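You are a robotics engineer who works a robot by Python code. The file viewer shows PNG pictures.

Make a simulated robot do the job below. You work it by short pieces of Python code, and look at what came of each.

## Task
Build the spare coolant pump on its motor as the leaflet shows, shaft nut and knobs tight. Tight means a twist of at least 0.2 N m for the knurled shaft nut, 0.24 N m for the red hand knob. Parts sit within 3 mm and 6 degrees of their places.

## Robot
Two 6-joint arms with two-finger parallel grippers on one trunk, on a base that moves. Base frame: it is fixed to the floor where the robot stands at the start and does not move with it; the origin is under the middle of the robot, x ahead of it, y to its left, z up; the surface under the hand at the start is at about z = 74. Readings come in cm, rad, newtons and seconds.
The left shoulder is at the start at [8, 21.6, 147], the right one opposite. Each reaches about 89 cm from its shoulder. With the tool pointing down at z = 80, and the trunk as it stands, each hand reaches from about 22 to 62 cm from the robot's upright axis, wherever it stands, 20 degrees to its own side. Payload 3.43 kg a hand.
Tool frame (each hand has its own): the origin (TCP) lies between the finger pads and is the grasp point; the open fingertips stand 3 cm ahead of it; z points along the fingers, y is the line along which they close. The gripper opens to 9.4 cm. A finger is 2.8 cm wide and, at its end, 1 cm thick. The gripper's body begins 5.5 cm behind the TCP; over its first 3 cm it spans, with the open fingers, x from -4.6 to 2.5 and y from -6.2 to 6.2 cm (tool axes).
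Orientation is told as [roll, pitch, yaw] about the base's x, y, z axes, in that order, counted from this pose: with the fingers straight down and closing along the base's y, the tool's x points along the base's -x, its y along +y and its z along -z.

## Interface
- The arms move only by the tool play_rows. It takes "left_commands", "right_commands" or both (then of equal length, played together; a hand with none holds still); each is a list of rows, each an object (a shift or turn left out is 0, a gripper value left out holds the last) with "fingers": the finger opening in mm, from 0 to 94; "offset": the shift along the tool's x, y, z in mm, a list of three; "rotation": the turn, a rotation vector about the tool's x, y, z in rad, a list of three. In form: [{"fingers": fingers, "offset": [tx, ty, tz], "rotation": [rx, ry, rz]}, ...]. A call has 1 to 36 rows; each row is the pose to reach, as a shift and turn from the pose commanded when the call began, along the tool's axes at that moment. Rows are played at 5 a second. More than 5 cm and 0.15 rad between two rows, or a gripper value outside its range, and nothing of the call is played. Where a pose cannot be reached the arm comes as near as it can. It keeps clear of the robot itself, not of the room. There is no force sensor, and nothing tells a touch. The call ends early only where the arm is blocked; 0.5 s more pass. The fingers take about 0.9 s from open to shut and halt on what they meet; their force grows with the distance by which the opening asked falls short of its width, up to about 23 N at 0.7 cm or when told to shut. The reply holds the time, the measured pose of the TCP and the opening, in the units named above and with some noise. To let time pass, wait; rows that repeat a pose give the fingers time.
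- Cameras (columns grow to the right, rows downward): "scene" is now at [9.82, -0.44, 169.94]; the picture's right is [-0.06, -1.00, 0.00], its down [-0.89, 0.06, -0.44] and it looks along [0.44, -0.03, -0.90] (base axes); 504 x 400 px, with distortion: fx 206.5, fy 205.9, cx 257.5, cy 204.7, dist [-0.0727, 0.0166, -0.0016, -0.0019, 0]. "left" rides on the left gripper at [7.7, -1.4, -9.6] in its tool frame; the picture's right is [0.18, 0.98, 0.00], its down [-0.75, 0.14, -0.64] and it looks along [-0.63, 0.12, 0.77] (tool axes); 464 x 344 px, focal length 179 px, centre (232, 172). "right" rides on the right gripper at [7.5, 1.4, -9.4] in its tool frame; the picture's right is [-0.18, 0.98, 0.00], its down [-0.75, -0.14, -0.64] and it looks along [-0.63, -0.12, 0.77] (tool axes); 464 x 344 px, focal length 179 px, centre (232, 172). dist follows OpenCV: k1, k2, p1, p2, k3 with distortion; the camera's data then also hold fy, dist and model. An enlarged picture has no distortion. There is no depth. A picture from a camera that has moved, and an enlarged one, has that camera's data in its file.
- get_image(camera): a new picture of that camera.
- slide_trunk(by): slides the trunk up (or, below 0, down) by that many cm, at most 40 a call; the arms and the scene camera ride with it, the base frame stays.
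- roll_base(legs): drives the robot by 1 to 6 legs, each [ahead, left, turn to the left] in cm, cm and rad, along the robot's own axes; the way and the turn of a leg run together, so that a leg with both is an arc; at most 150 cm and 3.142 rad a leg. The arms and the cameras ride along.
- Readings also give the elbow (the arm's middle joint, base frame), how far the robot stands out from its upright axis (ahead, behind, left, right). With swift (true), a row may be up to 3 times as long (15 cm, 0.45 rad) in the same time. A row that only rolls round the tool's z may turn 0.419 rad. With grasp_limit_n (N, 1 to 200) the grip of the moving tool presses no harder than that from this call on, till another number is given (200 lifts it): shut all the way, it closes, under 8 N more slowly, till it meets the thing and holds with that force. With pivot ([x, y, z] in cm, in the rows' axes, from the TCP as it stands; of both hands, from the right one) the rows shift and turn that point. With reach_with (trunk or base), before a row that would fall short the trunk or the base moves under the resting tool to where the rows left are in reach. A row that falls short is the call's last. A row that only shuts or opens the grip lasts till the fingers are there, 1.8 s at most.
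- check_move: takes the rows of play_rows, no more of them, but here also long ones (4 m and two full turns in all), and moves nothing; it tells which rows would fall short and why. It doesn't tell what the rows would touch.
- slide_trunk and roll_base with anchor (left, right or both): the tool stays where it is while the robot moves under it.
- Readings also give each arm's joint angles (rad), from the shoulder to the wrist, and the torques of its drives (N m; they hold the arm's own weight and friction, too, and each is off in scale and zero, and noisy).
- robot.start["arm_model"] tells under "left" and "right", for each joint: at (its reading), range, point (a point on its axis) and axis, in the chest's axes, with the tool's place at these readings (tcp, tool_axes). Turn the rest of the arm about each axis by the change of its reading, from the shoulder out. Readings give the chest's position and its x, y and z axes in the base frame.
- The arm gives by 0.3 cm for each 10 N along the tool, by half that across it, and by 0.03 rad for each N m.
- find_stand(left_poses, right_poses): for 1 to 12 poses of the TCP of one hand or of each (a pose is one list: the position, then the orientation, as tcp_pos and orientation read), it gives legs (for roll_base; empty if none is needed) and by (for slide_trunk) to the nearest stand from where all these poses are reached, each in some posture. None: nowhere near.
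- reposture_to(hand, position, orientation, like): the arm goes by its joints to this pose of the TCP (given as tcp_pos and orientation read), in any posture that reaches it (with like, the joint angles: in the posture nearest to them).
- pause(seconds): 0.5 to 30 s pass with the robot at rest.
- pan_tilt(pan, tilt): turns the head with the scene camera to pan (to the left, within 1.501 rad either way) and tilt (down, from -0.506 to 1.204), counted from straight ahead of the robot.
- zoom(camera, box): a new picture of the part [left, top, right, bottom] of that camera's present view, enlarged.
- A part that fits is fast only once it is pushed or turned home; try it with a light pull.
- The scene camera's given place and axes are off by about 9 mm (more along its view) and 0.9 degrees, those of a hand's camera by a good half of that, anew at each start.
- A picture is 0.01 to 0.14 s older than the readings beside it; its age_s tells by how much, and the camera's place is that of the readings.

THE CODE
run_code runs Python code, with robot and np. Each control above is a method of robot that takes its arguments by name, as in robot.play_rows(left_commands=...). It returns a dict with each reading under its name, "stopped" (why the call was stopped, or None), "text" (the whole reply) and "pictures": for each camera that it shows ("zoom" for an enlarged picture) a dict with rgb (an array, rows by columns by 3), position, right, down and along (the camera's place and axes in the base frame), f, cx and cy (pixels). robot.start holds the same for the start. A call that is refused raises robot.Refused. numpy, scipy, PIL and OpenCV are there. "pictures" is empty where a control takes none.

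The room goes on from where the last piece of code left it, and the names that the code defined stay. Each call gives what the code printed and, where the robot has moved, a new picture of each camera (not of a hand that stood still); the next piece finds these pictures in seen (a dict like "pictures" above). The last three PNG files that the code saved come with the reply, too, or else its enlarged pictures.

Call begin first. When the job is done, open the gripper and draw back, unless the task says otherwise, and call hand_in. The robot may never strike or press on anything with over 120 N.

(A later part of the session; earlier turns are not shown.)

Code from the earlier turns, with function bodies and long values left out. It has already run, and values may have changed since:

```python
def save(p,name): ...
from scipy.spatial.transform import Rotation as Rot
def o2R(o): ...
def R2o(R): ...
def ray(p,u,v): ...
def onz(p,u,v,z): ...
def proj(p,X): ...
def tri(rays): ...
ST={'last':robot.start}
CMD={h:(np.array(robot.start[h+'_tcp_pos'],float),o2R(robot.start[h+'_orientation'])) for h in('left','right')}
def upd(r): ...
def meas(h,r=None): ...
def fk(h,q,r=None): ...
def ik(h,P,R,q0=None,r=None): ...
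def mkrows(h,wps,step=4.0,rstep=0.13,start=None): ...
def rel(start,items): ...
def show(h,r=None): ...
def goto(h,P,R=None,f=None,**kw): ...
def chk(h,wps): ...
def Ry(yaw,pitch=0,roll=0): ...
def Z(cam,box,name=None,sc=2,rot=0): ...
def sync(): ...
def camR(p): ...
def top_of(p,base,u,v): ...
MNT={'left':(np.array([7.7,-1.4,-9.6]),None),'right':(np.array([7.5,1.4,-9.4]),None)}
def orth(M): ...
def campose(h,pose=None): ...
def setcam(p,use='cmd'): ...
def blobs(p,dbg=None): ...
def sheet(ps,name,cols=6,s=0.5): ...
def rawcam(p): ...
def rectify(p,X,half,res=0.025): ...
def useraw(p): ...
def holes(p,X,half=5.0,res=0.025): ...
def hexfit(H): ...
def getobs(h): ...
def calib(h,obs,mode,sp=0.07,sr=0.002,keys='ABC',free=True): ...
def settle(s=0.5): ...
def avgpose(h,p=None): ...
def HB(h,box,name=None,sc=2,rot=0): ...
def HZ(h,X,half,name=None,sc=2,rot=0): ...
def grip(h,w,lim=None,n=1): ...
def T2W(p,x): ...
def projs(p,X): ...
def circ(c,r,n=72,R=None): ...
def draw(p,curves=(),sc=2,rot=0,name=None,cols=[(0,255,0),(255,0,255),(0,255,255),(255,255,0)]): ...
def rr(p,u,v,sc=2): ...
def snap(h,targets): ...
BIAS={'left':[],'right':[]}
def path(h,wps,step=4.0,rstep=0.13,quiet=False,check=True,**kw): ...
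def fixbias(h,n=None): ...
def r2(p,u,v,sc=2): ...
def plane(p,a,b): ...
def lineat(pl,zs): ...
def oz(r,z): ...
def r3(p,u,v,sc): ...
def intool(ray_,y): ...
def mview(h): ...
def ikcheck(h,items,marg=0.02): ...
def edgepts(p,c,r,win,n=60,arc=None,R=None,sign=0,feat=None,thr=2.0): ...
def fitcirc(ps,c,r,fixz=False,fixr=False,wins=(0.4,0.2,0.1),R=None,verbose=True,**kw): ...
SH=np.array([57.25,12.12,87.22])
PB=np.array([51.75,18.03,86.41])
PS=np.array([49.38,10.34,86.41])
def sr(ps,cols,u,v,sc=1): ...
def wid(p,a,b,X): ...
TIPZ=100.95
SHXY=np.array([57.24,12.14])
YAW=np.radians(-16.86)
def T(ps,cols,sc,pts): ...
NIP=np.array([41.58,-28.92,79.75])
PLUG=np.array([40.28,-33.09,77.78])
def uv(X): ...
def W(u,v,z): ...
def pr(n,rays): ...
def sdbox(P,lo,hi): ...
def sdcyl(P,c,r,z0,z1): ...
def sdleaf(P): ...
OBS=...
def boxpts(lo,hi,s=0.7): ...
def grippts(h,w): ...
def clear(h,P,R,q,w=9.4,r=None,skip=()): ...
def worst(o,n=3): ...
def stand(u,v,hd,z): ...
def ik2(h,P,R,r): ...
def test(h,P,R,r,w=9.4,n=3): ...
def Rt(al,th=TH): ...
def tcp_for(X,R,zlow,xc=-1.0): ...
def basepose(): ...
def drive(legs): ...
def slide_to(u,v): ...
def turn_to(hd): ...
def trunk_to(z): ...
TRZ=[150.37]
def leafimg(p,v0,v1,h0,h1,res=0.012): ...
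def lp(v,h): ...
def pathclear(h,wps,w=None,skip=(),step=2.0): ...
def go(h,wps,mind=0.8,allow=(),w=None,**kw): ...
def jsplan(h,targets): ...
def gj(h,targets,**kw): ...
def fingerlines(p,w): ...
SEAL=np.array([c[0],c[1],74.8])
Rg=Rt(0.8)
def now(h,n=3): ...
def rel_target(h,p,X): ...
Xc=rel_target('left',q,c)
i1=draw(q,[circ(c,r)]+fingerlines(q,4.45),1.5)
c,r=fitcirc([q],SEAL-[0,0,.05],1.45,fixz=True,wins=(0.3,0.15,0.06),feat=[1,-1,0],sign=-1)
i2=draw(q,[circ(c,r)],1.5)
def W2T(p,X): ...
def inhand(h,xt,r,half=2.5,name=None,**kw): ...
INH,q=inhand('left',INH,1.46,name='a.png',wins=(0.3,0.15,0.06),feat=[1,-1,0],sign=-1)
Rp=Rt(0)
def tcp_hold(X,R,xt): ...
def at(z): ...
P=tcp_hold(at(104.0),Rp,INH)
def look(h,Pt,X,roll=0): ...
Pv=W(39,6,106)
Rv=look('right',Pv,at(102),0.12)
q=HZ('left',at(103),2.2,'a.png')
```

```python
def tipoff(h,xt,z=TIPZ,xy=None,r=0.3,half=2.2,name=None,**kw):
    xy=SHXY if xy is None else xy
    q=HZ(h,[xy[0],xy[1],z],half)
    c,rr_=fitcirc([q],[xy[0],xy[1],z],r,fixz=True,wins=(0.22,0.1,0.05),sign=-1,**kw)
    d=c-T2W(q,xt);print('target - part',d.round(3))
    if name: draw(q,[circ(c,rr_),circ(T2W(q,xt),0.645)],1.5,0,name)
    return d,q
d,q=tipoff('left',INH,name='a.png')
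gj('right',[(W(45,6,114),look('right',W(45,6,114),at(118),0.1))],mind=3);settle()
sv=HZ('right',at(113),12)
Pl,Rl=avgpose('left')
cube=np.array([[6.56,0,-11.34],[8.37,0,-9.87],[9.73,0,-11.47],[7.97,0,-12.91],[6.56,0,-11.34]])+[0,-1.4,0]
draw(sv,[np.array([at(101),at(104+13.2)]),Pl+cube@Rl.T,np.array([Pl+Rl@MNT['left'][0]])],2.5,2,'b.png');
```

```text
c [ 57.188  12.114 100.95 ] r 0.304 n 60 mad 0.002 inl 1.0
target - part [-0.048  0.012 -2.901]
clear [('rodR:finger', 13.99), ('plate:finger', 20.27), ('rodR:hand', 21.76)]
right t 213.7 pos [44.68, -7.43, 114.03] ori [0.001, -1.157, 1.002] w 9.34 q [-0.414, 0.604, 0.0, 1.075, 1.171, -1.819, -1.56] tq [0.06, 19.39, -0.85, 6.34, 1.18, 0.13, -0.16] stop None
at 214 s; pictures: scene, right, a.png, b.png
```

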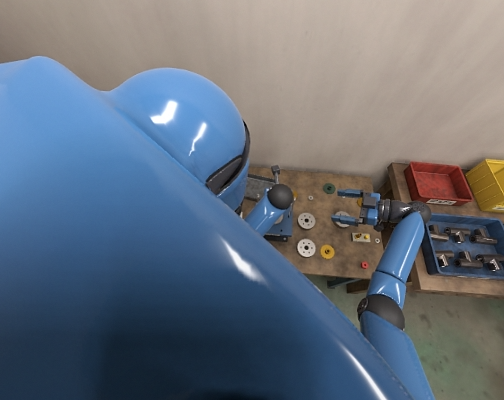

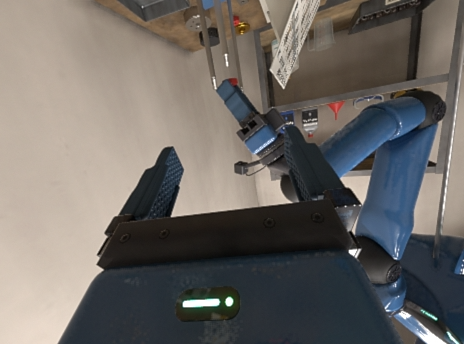

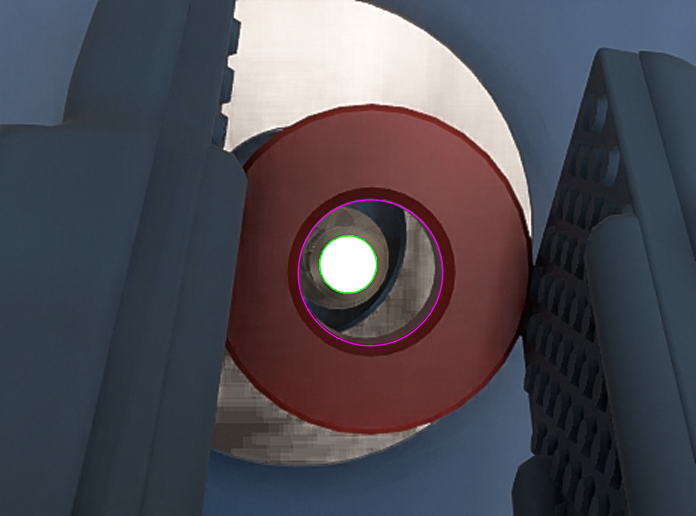

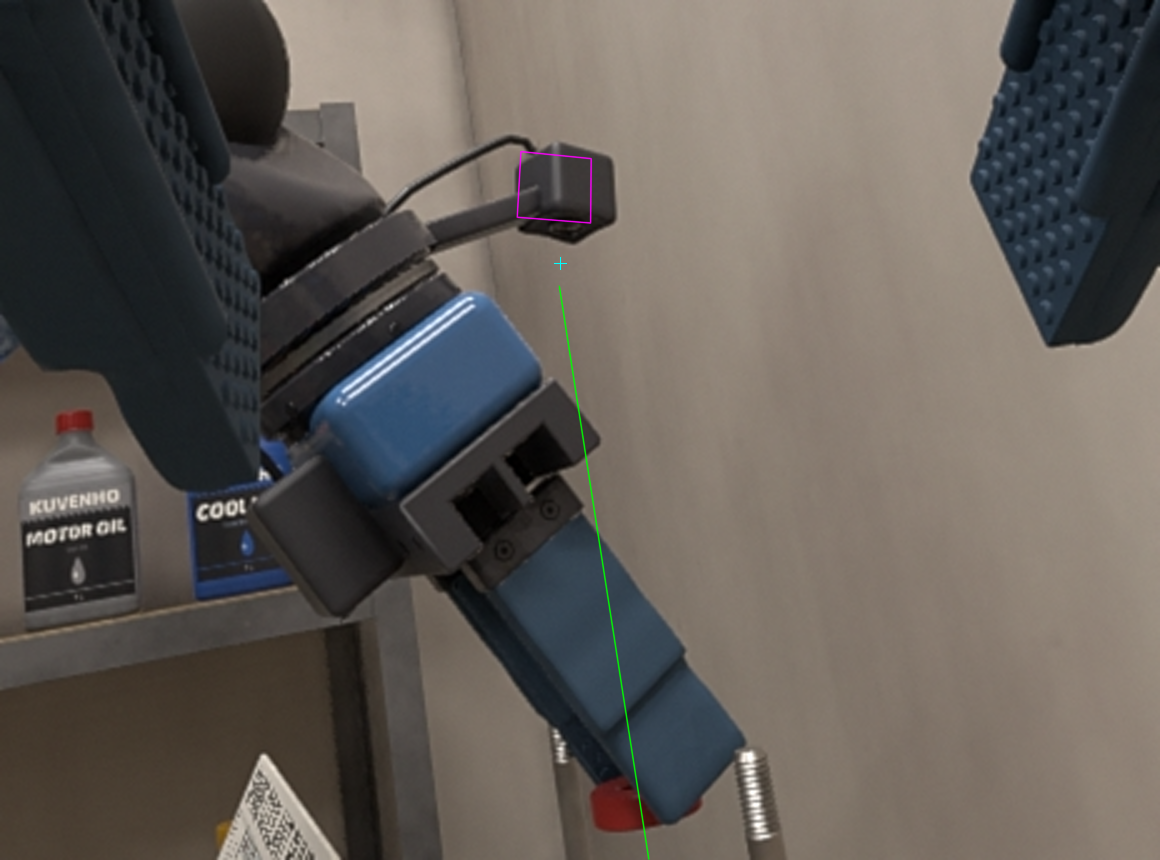

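```python
Pv=W(43,7,101);gj('right',[(Pv,look('right',Pv,at(95),0.05))],mind=3)
def mv(h,d,step=0.5,**kw):
    r=goto(h,CMD[h][0]+np.array(d,float),None,step=step,quiet=True,**kw);return settle()
mv('left',[d[0],d[1],-2.0]);d,q=tipoff('left',INH)
mv('left',[d[0],d[1],-1.3],0.35);d,q=tipoff('left',INH,name='a.png')
mv('left',[d[0],d[1],-2.5],0.3);d,q=tipoff('left',INH,name='b.png')
x,_=inhand('left',INH,1.46,wins=(0.3,0.15,0.06),feat=[1,-1,0],sign=-1);show('left')
sv=HZ('right',at(99),4,'c.png',1.5,2)
```

```text
clear [('rodR:finger', 12.18), ('plate:finger', 14.75), ('rodR:hand', 16.27)]
right t 216.2 pos [43.1, -5.87, 101.14] ori [-0.004, -0.681, 0.908] w 9.34 q [-0.524, 0.459, 0.0, 1.15, 0.681, -1.611, -1.562] tq [-0.48, 17.48, -0.85, 6.43, 0.73, 0.17, -0.16] stop None
c [ 57.175  12.105 100.95 ] r 0.306 n 60 mad 0.002 inl 1.0
target - part [ 0.081 -0.074 -0.924]
c [ 57.189  12.114 100.95 ] r 0.304 n 60 mad 0.001 inl 1.0
target - part [-0.062  0.103  0.396]
c [ 57.227  12.106 100.95 ] r 0.303 n 60 mad 0.001 inl 1.0
target - part [-0.008 -0.035  2.855]
c [57.247 12.139 98.095] r 1.456 n 50 mad 0.005 inl 1.0
in hand [-0.895 -0.004  2.569] shift [ 0.01  -0.002  0.006]
left t 222.4 pos [56.91, 12.16, 100.71] ori [-0.001, 0.529, 2.85] w 2.81 q [0.23, -0.436, 0.0, 2.201, -0.335, -1.353, -2.452] tq [0.65, 1.35, -0.63, 7.09, -0.53, 0.52, 0.0] stop None
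at 222 s; pictures: scene, right, left, a.png, b.png, c.png
```

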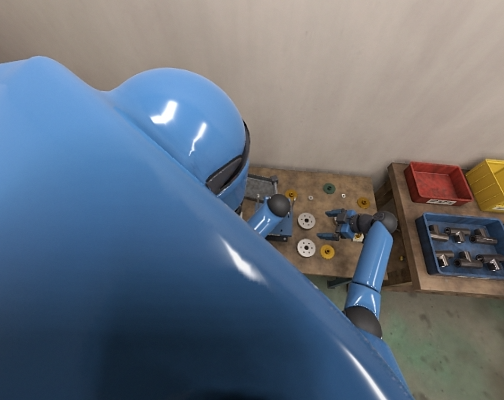

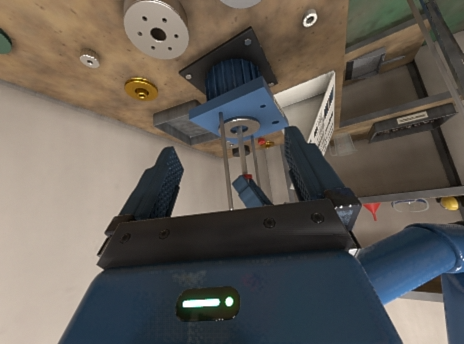

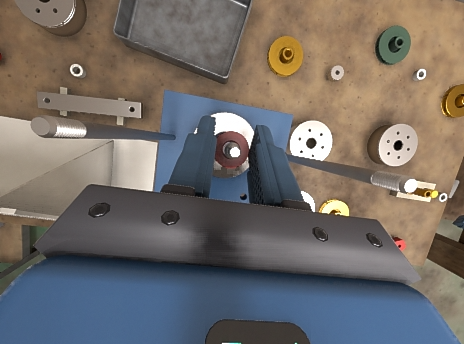

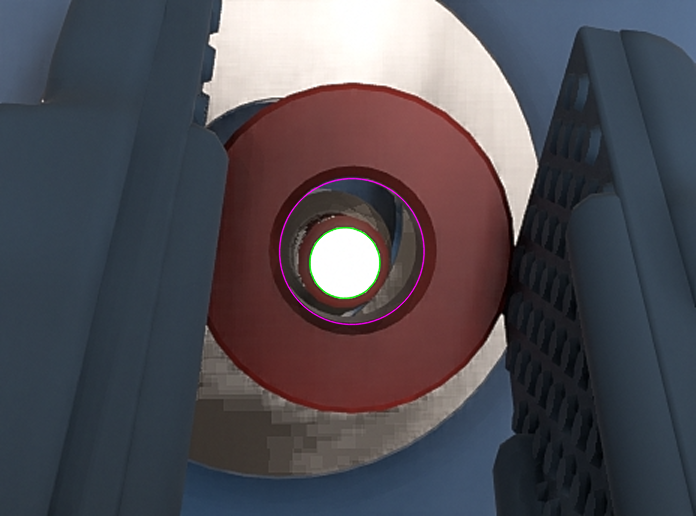

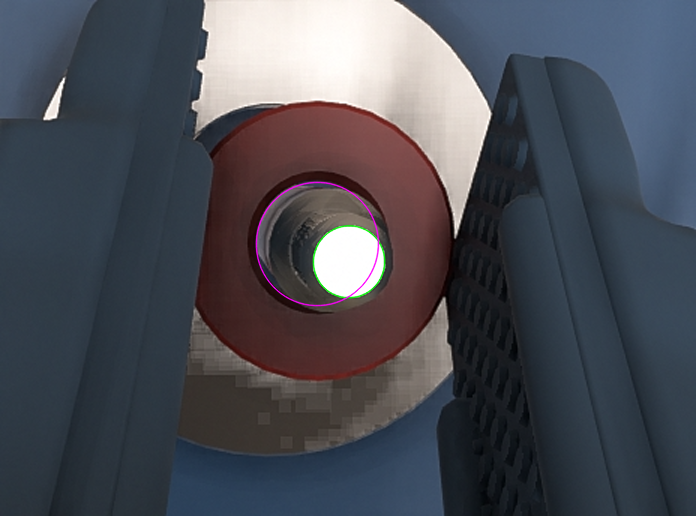

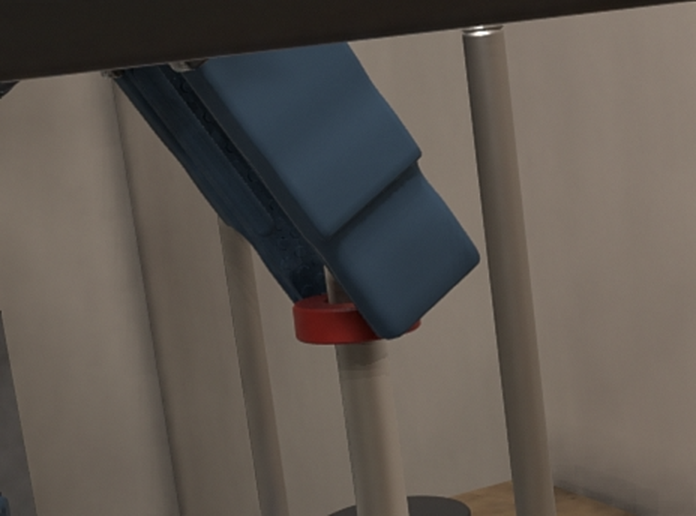

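```python
def lowz(h):
    P,R=avgpose(h);return min((P+R@np.array([x,0,3.]))[2] for x in(-1.4,1.4))
for dz in(-4,-3.5):
    mv('left',[0,0,dz],0.6);print(lowz('left'),now('left'))
    x,q=inhand('left',INH,1.46,wins=(0.3,0.15,0.06),feat=[1,-1,0],sign=-1)
mv('left',[0,0,87.4-lowz('left')],0.4);print(lowz('left'),now('left'));show('left')
x,q=inhand('left',INH,1.46,name='a.png',wins=(0.3,0.15,0.06),feat=[1,-1,0],sign=-1)
sv=HZ('right',at(89),4,'c.png',1.5,2)
sv=HZ('right',at(95),10,'b.png',1.5,2)
```

```text
93.53418850747052 [('shaft:finger', 0.75), ('rodL:hand', 1.4), ('rodR:hand', 1.44)]
c [57.18  12.12  94.119] r 1.459 n 37 mad 0.004 inl 1.0
in hand [-8.970e-01  2.000e-03  2.568e+00] shift [0.009 0.004 0.005]
89.98889022344774 [('shaft:hand', 0.65), ('shaft:finger', 0.75), ('rodL:hand', 1.4)]
c [57.211 12.155 90.605] r 1.463 n 34 mad 0.003 inl 1.0
in hand [-0.945  0.006  2.54 ] shift [-0.04   0.008 -0.023]
87.40989428884296 [('flange:finger', 0.27), ('shaft:hand', 0.56), ('shaft:finger', 0.75)]
left t 229.1 pos [56.73, 12.35, 90.63] ori [-0.002, 0.532, 2.852] w 2.8 q [0.229, -0.415, 0.0, 1.869, -0.379, -1.059, -2.335] tq [0.51, 0.15, -0.66, 6.06, -0.36, 0.08, 0.0] stop None
c [57.117 12.187 87.981] r 1.465 n 33 mad 0.002 inl 1.0
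in hand [-0.947  0.005  2.539] shift [-0.041  0.007 -0.024]
at 229 s; pictures: scene, left, a.png, c.png, b.png
```

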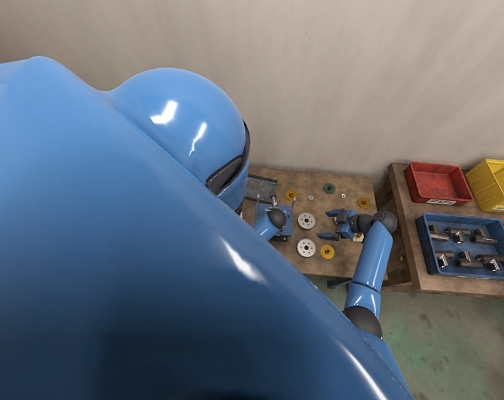

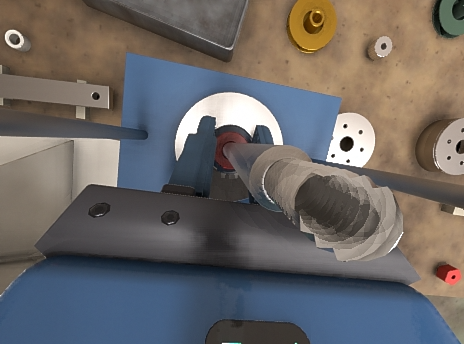

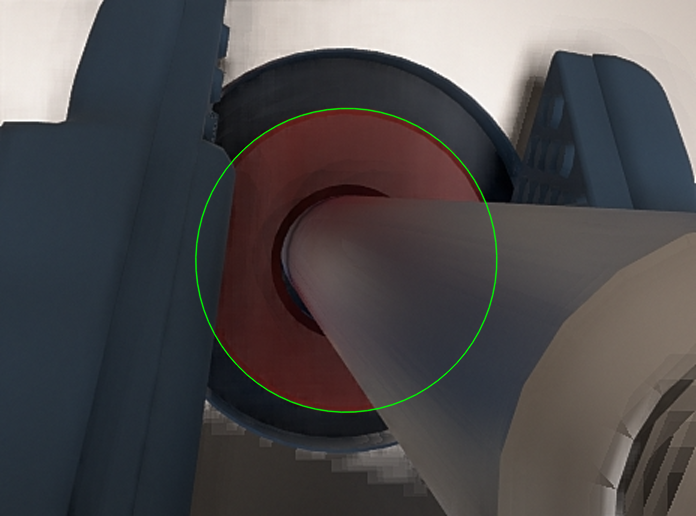

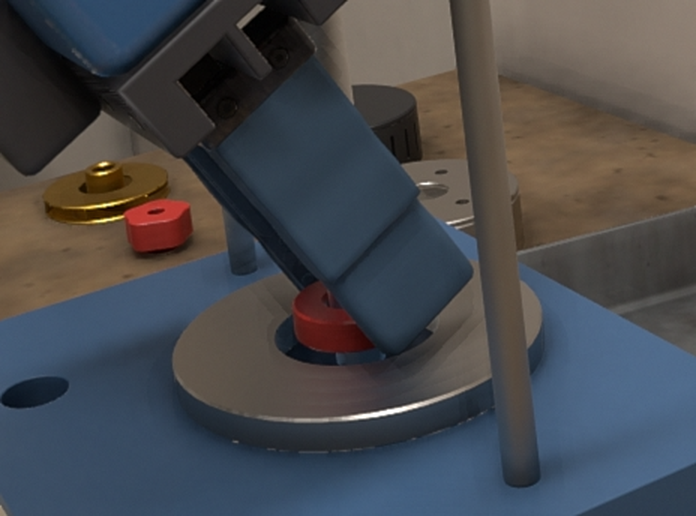

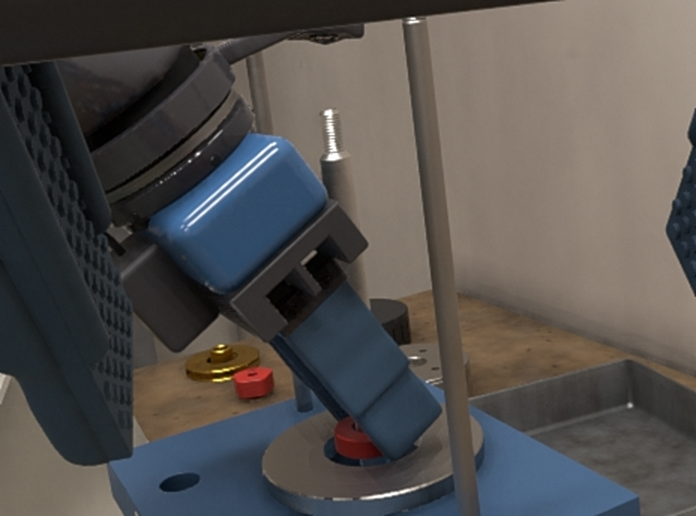

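```python
grip('left',38);settle()
sv=HZ('right',at(88),3.5,'c.png',1.5,2)
mv('left',[0,0,8],1.5)
q=HZ('left',at(87.2),3);c,r=fitcirc([q],at(87.15),1.45,fixz=True,wins=(0.3,0.15,0.06),feat=[1,-1,0],sign=-1)
sv=HZ('right',at(87),3)
sheet([draw(q,[circ(c,r)],1.5),draw(sv,[circ(at(87.16),1.45)],1.5,2)],'a.png',2,1)
go('left',[(CMD['left'][0]+[0,0,9],None)],step=2,mind=0.4)
```

```text
left width 3.83 None
c [57.12  12.149 87.15 ] r 1.46 n 43 mad 0.002 inl 1.0
clear [('shaft:finger', 1.27), ('rodL:hand', 1.81), ('rodR:hand', 1.84)]
left t 234.0 pos [56.65, 12.31, 107.63] ori [-0.003, 0.531, 2.85] w 3.83 q [0.225, -0.4, 0.0, 2.398, -0.328, -1.573, -2.524] tq [0.76, 2.09, -0.64, 6.28, -0.52, 0.54, 0.01] stop None
at 234 s; pictures: scene, left, c.png, a.png
```

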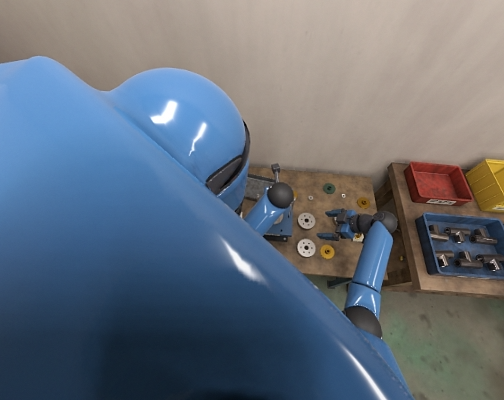

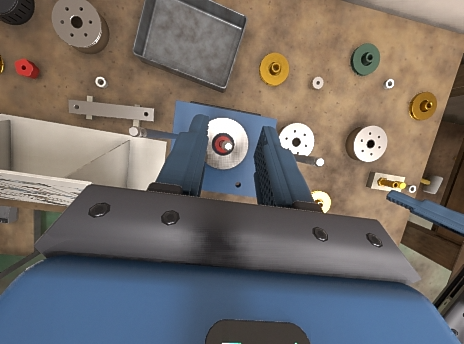

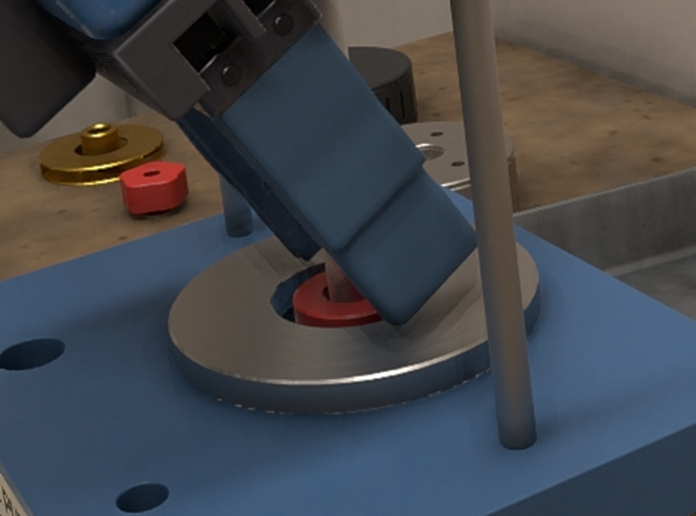

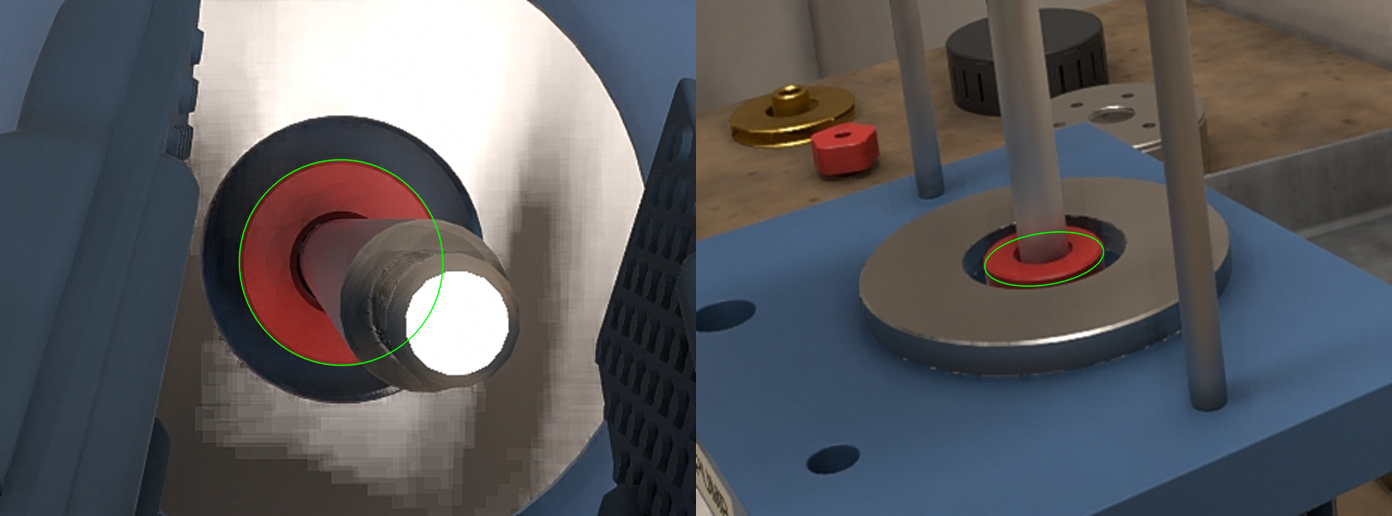

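```python
def park_pose(h):
    b=basepose();s=1 if h=='left' else -1;Rz=Rot.from_euler('z',b[2]).as_matrix()
    return np.array([b[0],b[1],0])+Rz@np.array([35,s*21,111.+TRZ[0]-150.37]),Ry(b[2],-0.4)
gj('right',[(W(30,2,108),Ry(YAW+0.4,-0.5)),park_pose('right')],mind=3)
go('left',[(CMD['left'][0]+[0,0,3.5],None)],mind=1.0)
gj('left',[(W(43,20,111),Rt(-0.35)),(W(41,17,107),Ry(YAW-2.2,0.0)),park_pose('left')],mind=1.5)
```

```text
clear [('rodR:finger', 14.3), ('plate:finger', 15.52), ('rodR:hand', 17.39)]
right t 239.5 pos [6.19, -8.52, 111.01] ori [0.005, -0.4, -1.205] w 9.34 q [-0.056, -0.36, 0.0, 2.529, -0.016, -1.768, 0.045] tq [0.15, 1.59, -0.8, 6.19, -0.11, 0.64, -0.18] stop None
clear [('rodL:finger', 3.95), ('rodR:finger', 4.0), ('shaft:finger', 5.44)]
left t 240.2 pos [56.57, 12.2, 111.29] ori [-0.001, 0.531, 2.852] w 3.83 q [0.222, -0.353, 0.0, 2.489, -0.333, -1.703, -2.566] tq [0.09, 2.54, -0.6, 6.65, -0.52, 0.45, 0.04] stop None
Traceback (most recent call last):
  File "code59", line 7, in <module>
    gj('left',[(W(43,20,111),Rt(-0.35)),(W(41,17,107),Ry(YAW-2.2,0.0)),park_pose('left')],mind=1.5)
    ~~^^^^^^^^^^^^^^^^^^^^^^^^^^^^^^^^^^^^^^^^^^^^^^^^^^^^^^^^^^^^^^^^^^^^^^^^^^^^^^^^^^^^^^^^^^^^^
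  File "code43", line 19, in gj
    wps,q=jsplan(h,targets);kw.setdefault('step',4.6);kw.setdefault('rstep',0.145);return go(h,wps,**kw)
          ~~~~~~^^^^^^^^^^^
  File "code43", line 12, in jsplan
    if e>0.05: raise RuntimeError('no ik %s %s %s'%(uv(P),q1,e))
               ^^^^^^^^^^^^^^^^^^^^^^^^^^^^^^^^^^^^^^^^^^^^^^^^^
RuntimeError: no ik [ 41.  17. 107.] [-0.063 -0.166  0.     2.234  0.    -2.007 -1.225] 2.52
at 240 s; pictures: scene, right, left
```

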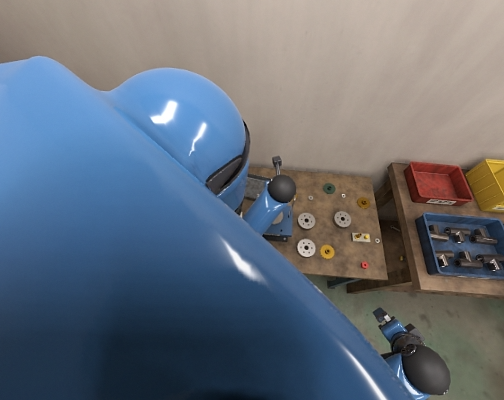

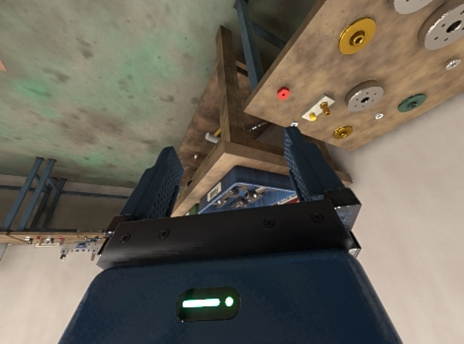

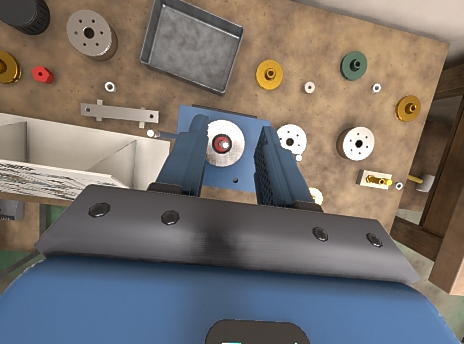

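```python
gj('left',[park_pose('left')],mind=1.5)
turn_to(0);slide_to(2,28)
upd(robot.pan_tilt(pan=0,tilt=1.1))
def resync(h,wt=0.8):
    p,Rm=meas(h);CMD[h]=(CMD[h][0]*(1-wt)+wt*p,orth(CMD[h][1]+Rm));BIAS[h]=[]
for h in CMD: resync(h)
del OBS['chD'],OBS['cap']
z=Z('scene',[150,130,400,300],'a.png')
```

```text
clear [('rodR:finger', 3.5), ('rodL:finger', 5.09), ('shaft:finger', 6.56)]
left t 245.5 pos [45.43, 6.55, 110.82] ori [0.006, -0.401, -1.208] w 3.83 q [0.003, -0.367, 0.0, 2.525, -0.003, -1.756, -0.005] tq [0.05, 1.57, -0.75, 5.86, -0.17, 0.55, 0.04] stop None
left meas-cmd [ 0.21  0.4  -0.21] [ 0.0049 -0.0027 -0.0017]
right meas-cmd [-0.01  0.38  0.06] [ 0.0029 -0.003   0.0006]
base [12.69  31.62  -0.312] [ 2.97 33.94  0.  ] -0.018 None
left meas-cmd [ 0.23  0.81 -0.16] [ 0.0058 -0.003   0.0017]
right meas-cmd [0.22 0.63 0.  ] [ 0.002  -0.0028  0.0062]
base [ 9.96  25.89  -0.317] [ 2.02 27.67  0.  ] -0.023 None
at 253 s; pictures: scene, right, left, a.png
```

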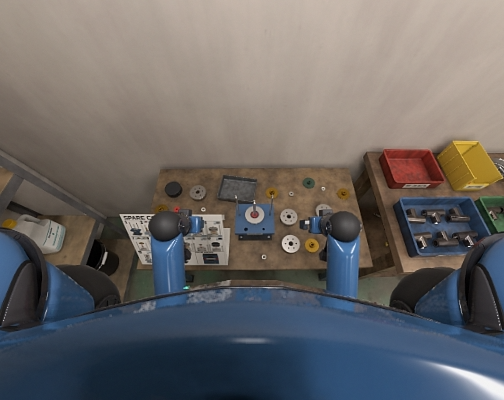

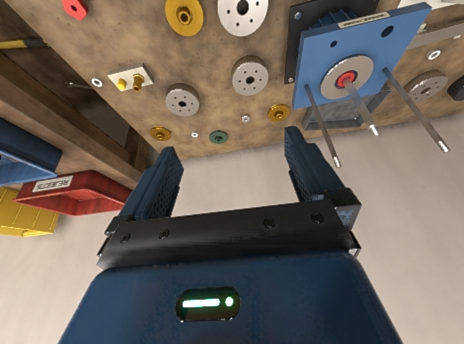

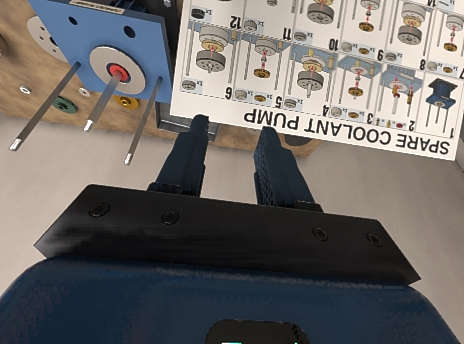

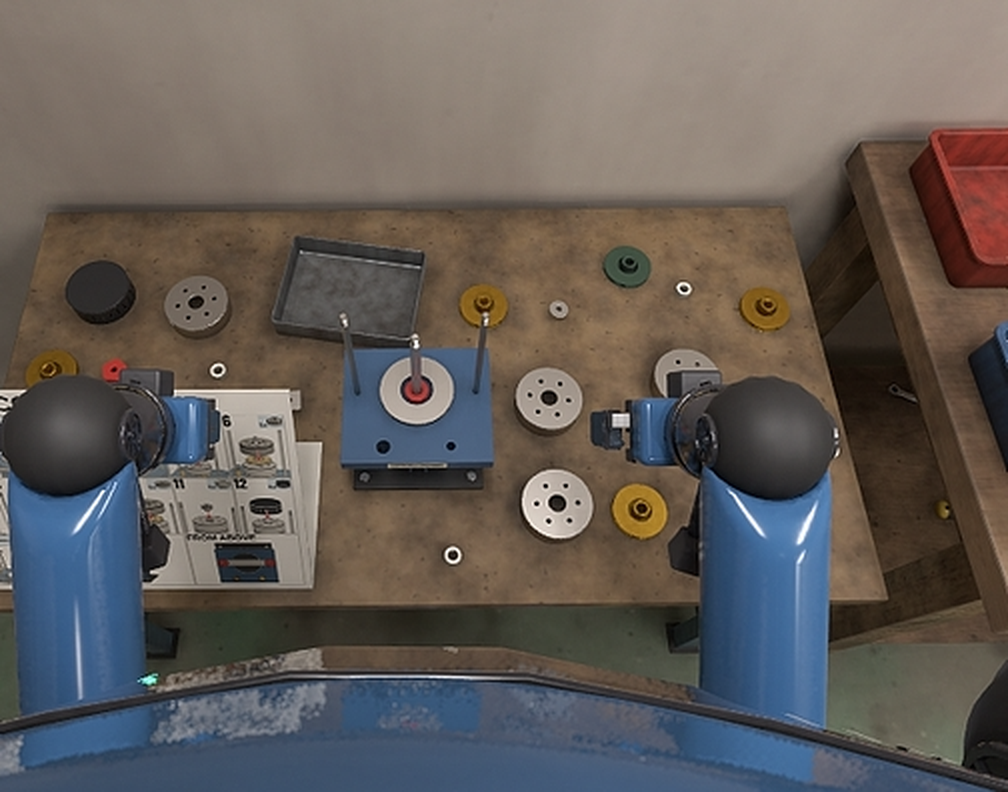

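```python
OBS['nipple0']=lambda P:sdcyl(P,uv(NIP),1.0,74,79.8)
print(uv(PLUG),uv(NIP),uv(PS),uv(PB))
Rg=Ry(YAW-np.pi/2);Rp=Ry(YAW)
for z in(145,143,141):
    r=stand(2.02,27.67,-0.023,z);print(z)
    test('right',np.r_[PLUG[:2],79.2],Rg,r,3.2);test('right',np.r_[PS[:2],94],Rp,r,1.8);test('right',np.r_[PB[:2],95],Rp,r,1.8)
trunk_to(143.0);print(now('left'),now('right'))
grip('right',34)
gj('right',[(W(42,-8,98),Ry(YAW-0.9,-0.1)),(np.r_[PLUG[:2],88],Rg)],mind=2)
go('right',[(np.r_[PLUG[:2],83],Rg)],step=1.5);settle()
q=HZ('right',PLUG,3.5);draw(q,[circ(PLUG-[0,0,.15],0.885),circ(NIP,0.556)]+fingerlines(q,3.4),2,0,'a.png');print(np.array(BIAS['right']).round(3))
```

```text
[ 48.15 -19.99  77.78] [ 48.18 -15.62  79.75] [44.26 24.22 86.41] [44.3  32.26 86.41]
145
   [ 48.15 -19.99  79.2 ] [ 0.568  0.399  0.     0.856 -0.    -1.256  0.98 ] 0.0 [('table:finger', 2.2), ('nipple0:finger', 2.31), ('nipple0:hand', 5.03)]
   [44.26 24.22 94.  ] [-0.507  0.112  0.     1.735  0.    -1.847  0.484] 0.0 [('rodR:hand', 2.1), ('shaft:hand', 2.43), ('flange:finger', 4.06)]
   [44.3  32.26 95.  ] [-0.671  0.235  0.     1.604  0.    -1.839  0.648] 0.0 [('rodL:hand', 2.06), ('shaft:hand', 2.45), ('leaflet:hand', 2.64)]
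143
   [ 48.15 -19.99  79.2 ] [ 0.568  0.367  0.     0.975 -0.    -1.342  0.98 ] 0.0 [('table:finger', 2.2), ('nipple0:finger', 2.31), ('nipple0:hand', 5.03)]
   [44.26 24.22 94.  ] [-0.507  0.122  0.     1.786  0.    -1.908  0.484] 0.0 [('rodR:hand', 2.1), ('shaft:hand', 2.43), ('flange:finger', 4.06)]
   [44.3  32.26 95.  ] [-0.671  0.245  0.     1.654  0.    -1.899  0.648] 0.0 [('rodL:hand', 2.06), ('shaft:hand', 2.45), ('leaflet:hand', 2.64)]
141
   [ 48.15 -19.99  79.2 ] [ 0.568  0.344  0.     1.076 -0.    -1.419  0.98 ] 0.0 [('table:finger', 2.2), ('nipple0:finger', 2.31), ('nipple0:hand', 5.03)]
   [44.26 24.22 94.  ] [-0.507  0.136  0.     1.833  0.    -1.969  0.484] 0.0 [('rodR:hand', 2.1), ('shaft:hand', 2.43), ('flange:finger', 4.06)]
   [44.3  32.26 95.  ] [-0.671  0.258  0.     1.7    0.    -1.958  0.648] 0.0 [('rodL:hand', 2.06), ('shaft:hand', 2.45), ('leaflet:hand', 2.64)]
chest [10.09, 25.9, 142.97] [-76.1, 7.9] None
[('leaflet:finger', 5.32), ('leaflet:hand', 11.99), ('rodL:finger', 14.86)] [('rodR:finger', 14.67), ('plate:finger', 16.07), ('rodR:hand', 17.04)]
right width 3.41 None
clear [('nipple0:finger', 5.73), ('rbench:hand', 8.21), ('rbench:finger', 10.82)]
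right t 260.1 pos [40.32, -33.21, 87.95] ori [0.004, 0.005, -1.863] w 3.41 q [0.574, 0.311, 0.0, 1.342, 0.007, -1.651, 0.972] tq [-0.53, 14.44, -0.78, 6.78, -0.1, 0.17, -0.19] stop None
clear [('nipple0:finger', 2.41), ('table:finger', 6.0), ('rbench:hand', 7.91)]
right t 261.2 pos [40.45, -33.02, 83.05] ori [0.005, 0.005, -1.862] w 3.41 q [0.572, 0.326, 0.0, 1.162, 0.007, -1.487, 0.97] tq [-0.43, 14.44, -0.84, 6.7, 0.01, 0.05, -0.1] stop None
[[ 0.04  -0.12  -0.05   0.004 -0.005  0.002]
 [ 0.17   0.07   0.05   0.003 -0.006  0.003]]
at 262 s; pictures: scene, right, left, a.png
```

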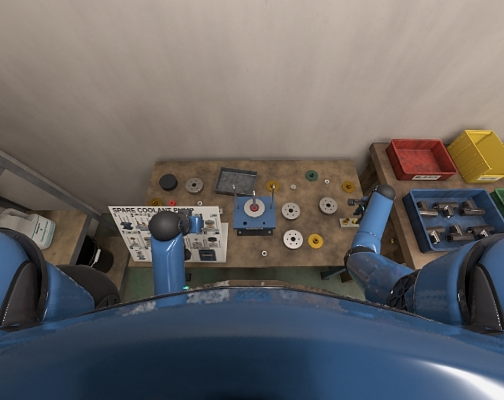

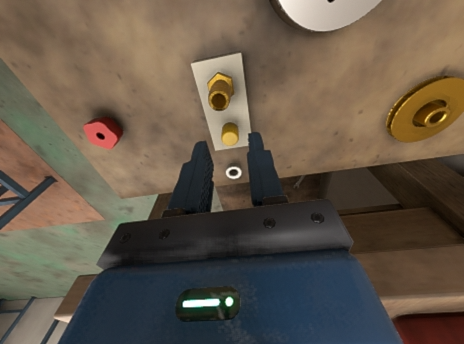

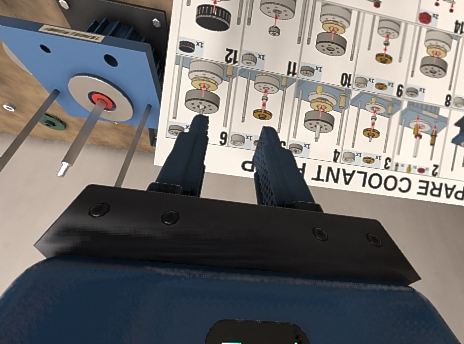

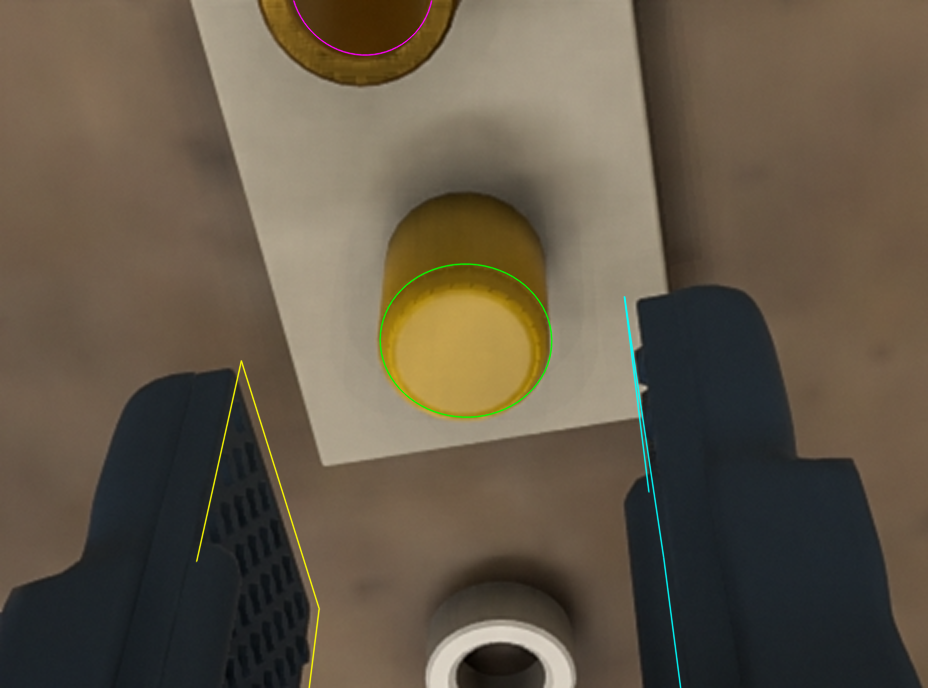

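```python
fixbias('right')
go('right',[(np.r_[PLUG[:2],79.3],Rg)],step=0.8);settle()
q=HZ('right',PLUG,2.5);i1=draw(q,[circ(PLUG-[0,0,.15],0.885)],1.5)
print('plug in tool',W2T(q,PLUG))
grip('right',0,lim=23);settle()
q=HZ('right',PLUG,2.5);i2=draw(q,[circ(PLUG-[0,0,.15],0.885)],1.5);INH=W2T(q,PLUG)
mv('right',[0,0,0.8],0.2);show('right')
q=HZ('right',PLUG,4);i3=draw(q,[circ(T2W(q,INH)-[0,0,.15],0.885),circ(NIP,0.556)],1.5)
mv('right',[0,0,2.2],0.4);show('right')
q=HZ('right',PLUG+[0,0,1],4);i4=draw(q,[circ(T2W(q,INH)-[0,0,.15],0.885),circ(NIP,0.556)],1.5)
sheet([i1,i2,i3,i4],'a.png',2,1)
```

```text
bias right 2 [ 0.105  -0.025   0.      0.0035 -0.0058  0.0025] [0.065 0.095 0.05  0.    0.    0.   ]
clear [('table:finger', 2.3), ('nipple0:finger', 2.36), ('nipple0:hand', 5.12)]
right t 263.1 pos [40.2, -33.0, 79.19] ori [-0.003, -0.003, -1.861] w 3.41 q [0.569, 0.361, 0.0, 0.988, -0.005, -1.351, 0.977] tq [0.03, 14.97, -0.92, 6.5, 0.0, 0.12, -0.18] stop None
plug in tool [-0.08729016  0.12184798  1.46810699]
right width 1.67 None
right t 266.6 pos [40.39, -32.96, 80.07] ori [-0.003, -0.003, -1.861] w 1.67 q [0.565, 0.354, 0.0, 1.025, -0.005, -1.381, 0.981] tq [-0.19, 15.26, -0.86, 6.27, -0.02, 0.16, -0.14] stop None
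right t 268.7 pos [40.43, -32.96, 82.24] ori [-0.003, -0.003, -1.861] w 1.67 q [0.565, 0.333, 0.0, 1.127, -0.005, -1.464, 0.979] tq [-0.12, 15.32, -0.92, 6.37, -0.01, 0.11, -0.14] stop None
at 269 s; pictures: scene, right, a.png
```

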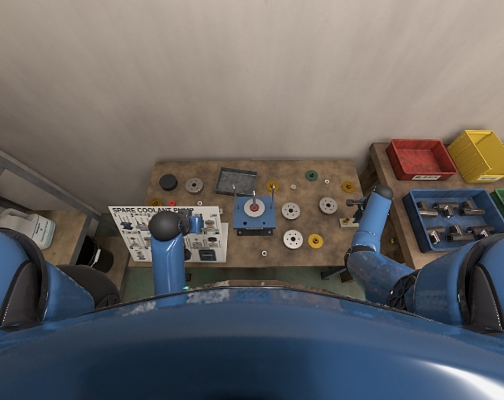

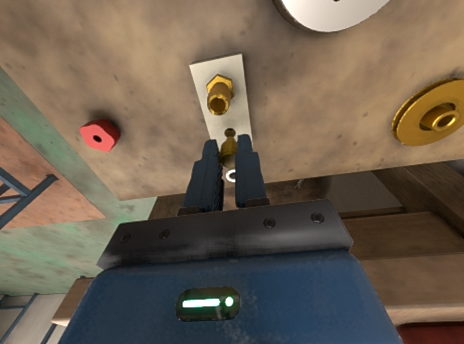

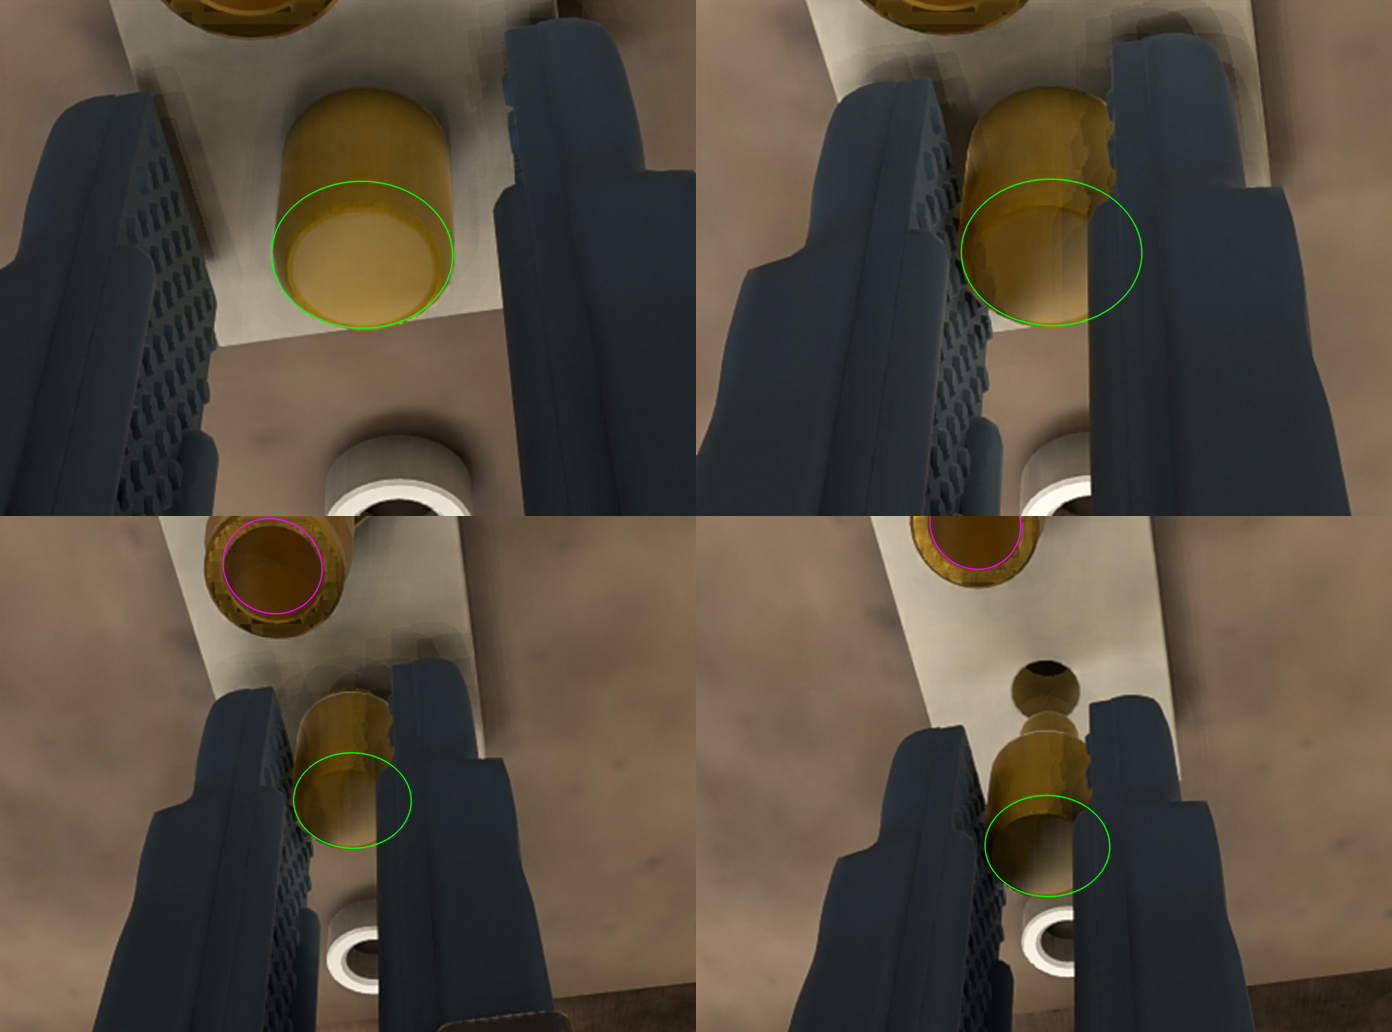

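```python
mv('right',[0,0,8],2)
q=HZ('right',CMD['right'][0]-[0,0,3.2],2.4)
X=T2W(q,INH)
i1=draw(q,[circ(X-[0,0,.15],0.885),circ(X-[0,0,1.97],0.885),circ(X-[0,0,3.3],0.5),circ(X-[0,0,3.6],0.5)],2,0,'a.png')
trunk_to(150.37)
gj('right',[(W(40,8,99),Ry(YAW-0.3)),(np.r_[PS[:2],97],Rp)],mind=1.5);settle()
go('right',[(np.r_[PS[:2],93.5],Rp)],step=1.0,mind=1.5);settle()
q=HZ('right',PS+[0,0,1],2.5);c,r=fitcirc([q],PS,0.537,fixz=True,wins=(0.3,0.15,0.06),sign=1)
X=T2W(q,INH);print(X,c-X)
draw(q,[circ(c,r),circ(X-[0,0,1.97],0.885),circ(X-[0,0,3.5],0.5)],2,0,'b.png');print(np.array(BIAS['right']).round(3))
```

```text
chest [10.06, 26.1, 150.36] [-83.5, 0.5] None
clear [('rodR:hand', 2.1), ('shaft:hand', 3.28), ('rodR:finger', 4.93)]
right t 275.6 pos [49.22, 10.68, 97.0] ori [-0.006, 0.007, -0.291] w 1.67 q [-0.511, 0.103, 0.0, 1.674, -0.002, -1.784, 0.485] tq [0.05, 10.73, -0.82, 6.78, -0.02, 0.18, -0.16] stop None
clear [('rodR:hand', 2.1), ('shaft:hand', 2.31), ('flange:finger', 3.61)]
right t 277.3 pos [49.27, 10.56, 93.46] ori [-0.001, 0.004, -0.295] w 1.67 q [-0.508, 0.098, 0.0, 1.569, 0.002, -1.672, 0.485] tq [-0.25, 11.37, -0.9, 6.51, 0.0, 0.19, -0.12] stop None
c [49.474 10.283 86.41 ] r 0.537 n 60 mad 0.005 inl 1.0
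[49.32277354 10.51558395 91.96684209] [ 0.15096892 -0.2322771  -5.55684209]
[[-0.08   0.09  -0.11  -0.002  0.004  0.004]
 [ 0.1    0.13  -0.02  -0.002  0.004  0.004]
 [ 0.14   0.14  -0.06  -0.002  0.004  0.004]
 [-0.15   0.16   0.07  -0.002  0.004  0.004]
 [-0.16   0.34   0.    -0.004  0.008  0.003]
 [-0.11   0.22  -0.04   0.     0.004 -0.001]]
at 278 s; pictures: scene, right, left, a.png, b.png
```

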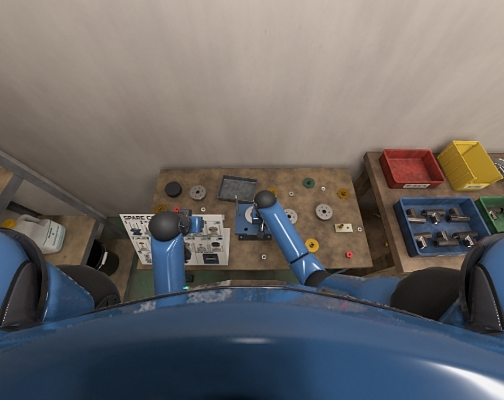

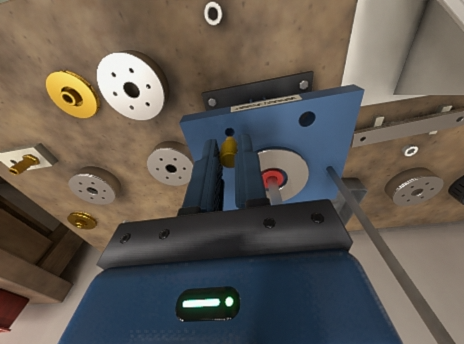

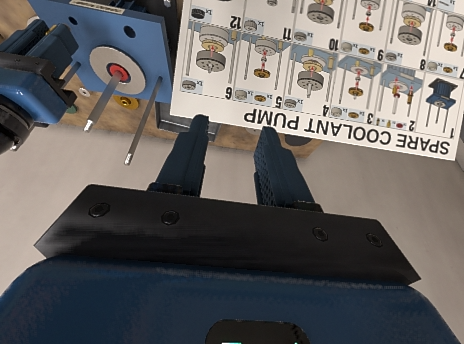

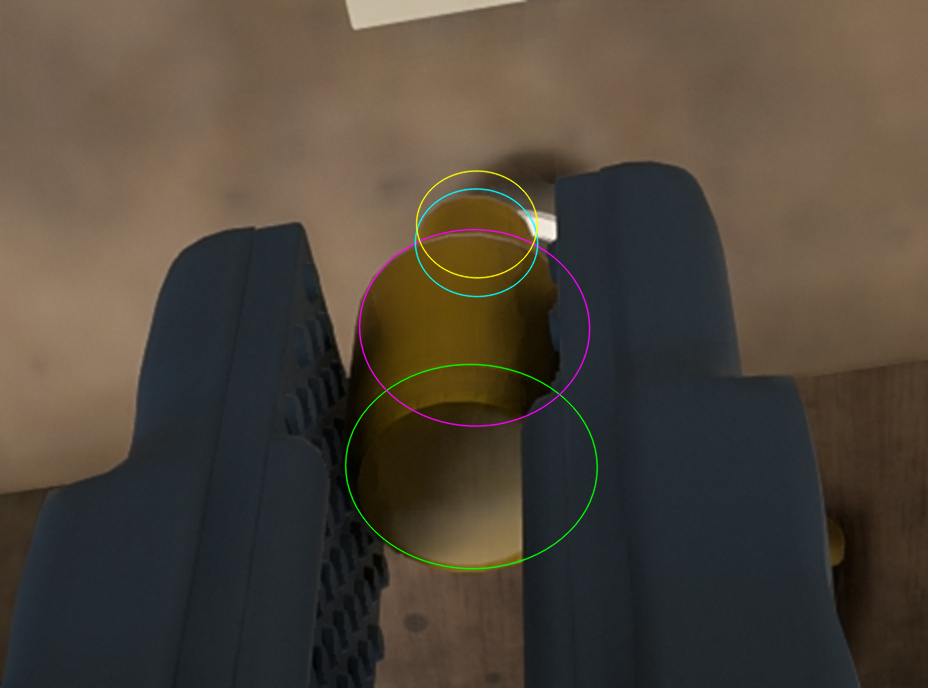

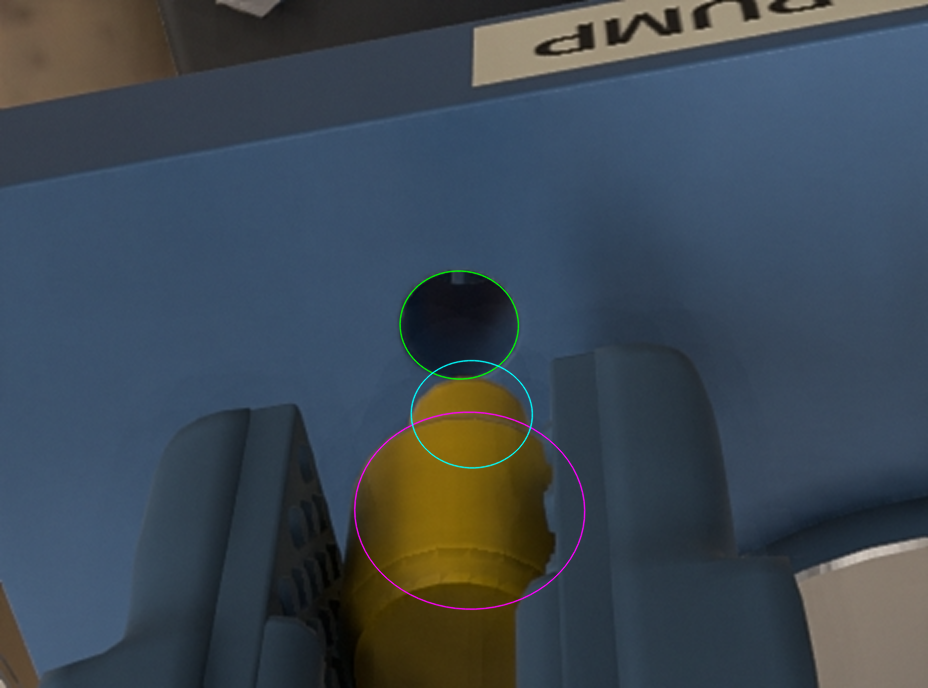

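```python
print(INH);INH[1]-=0.03
def servo(h,measure,tol=0.035,n=6,gain=1.0):
    for i in range(n):
        d=measure();e=np.linalg.norm(d[:2]);print('  err',d.round(3))
        if e<tol: break
        mv(h,[gain*d[0],gain*d[1],0],0.5)
    return d
def m_port(Pt,rad,arc=(0,100)):
    def f():
        global q,c
        q=HZ('right',Pt+[0,0,1],2.5);c,r=fitcirc([q],Pt,rad,fixz=True,fixr=True,wins=(0.25,0.12,0.06),sign=1,arc=arc,verbose=False)
        return c-T2W(q,INH)
    return f
mv('right',[0.15,-0.26,-1.5],0.4)
d=servo('right',m_port(PS,0.537))
X=T2W(q,INH);draw(q,[circ(c,0.537),circ(X-[0,0,3.22],0.5)],2,0,'b.png');
```

```text
[-0.08702135  0.05682716  1.52415202]
  err [-0.008  0.092 -3.998]
  err [-0.009  0.096 -3.998]
  err [-0.042 -0.009 -3.997]
  err [-0.042 -0.01  -3.994]
  err [ 0.025 -0.035 -4.032]
  err [ 0.023 -0.035 -4.032]
at 284 s; pictures: scene, right, b.png
```

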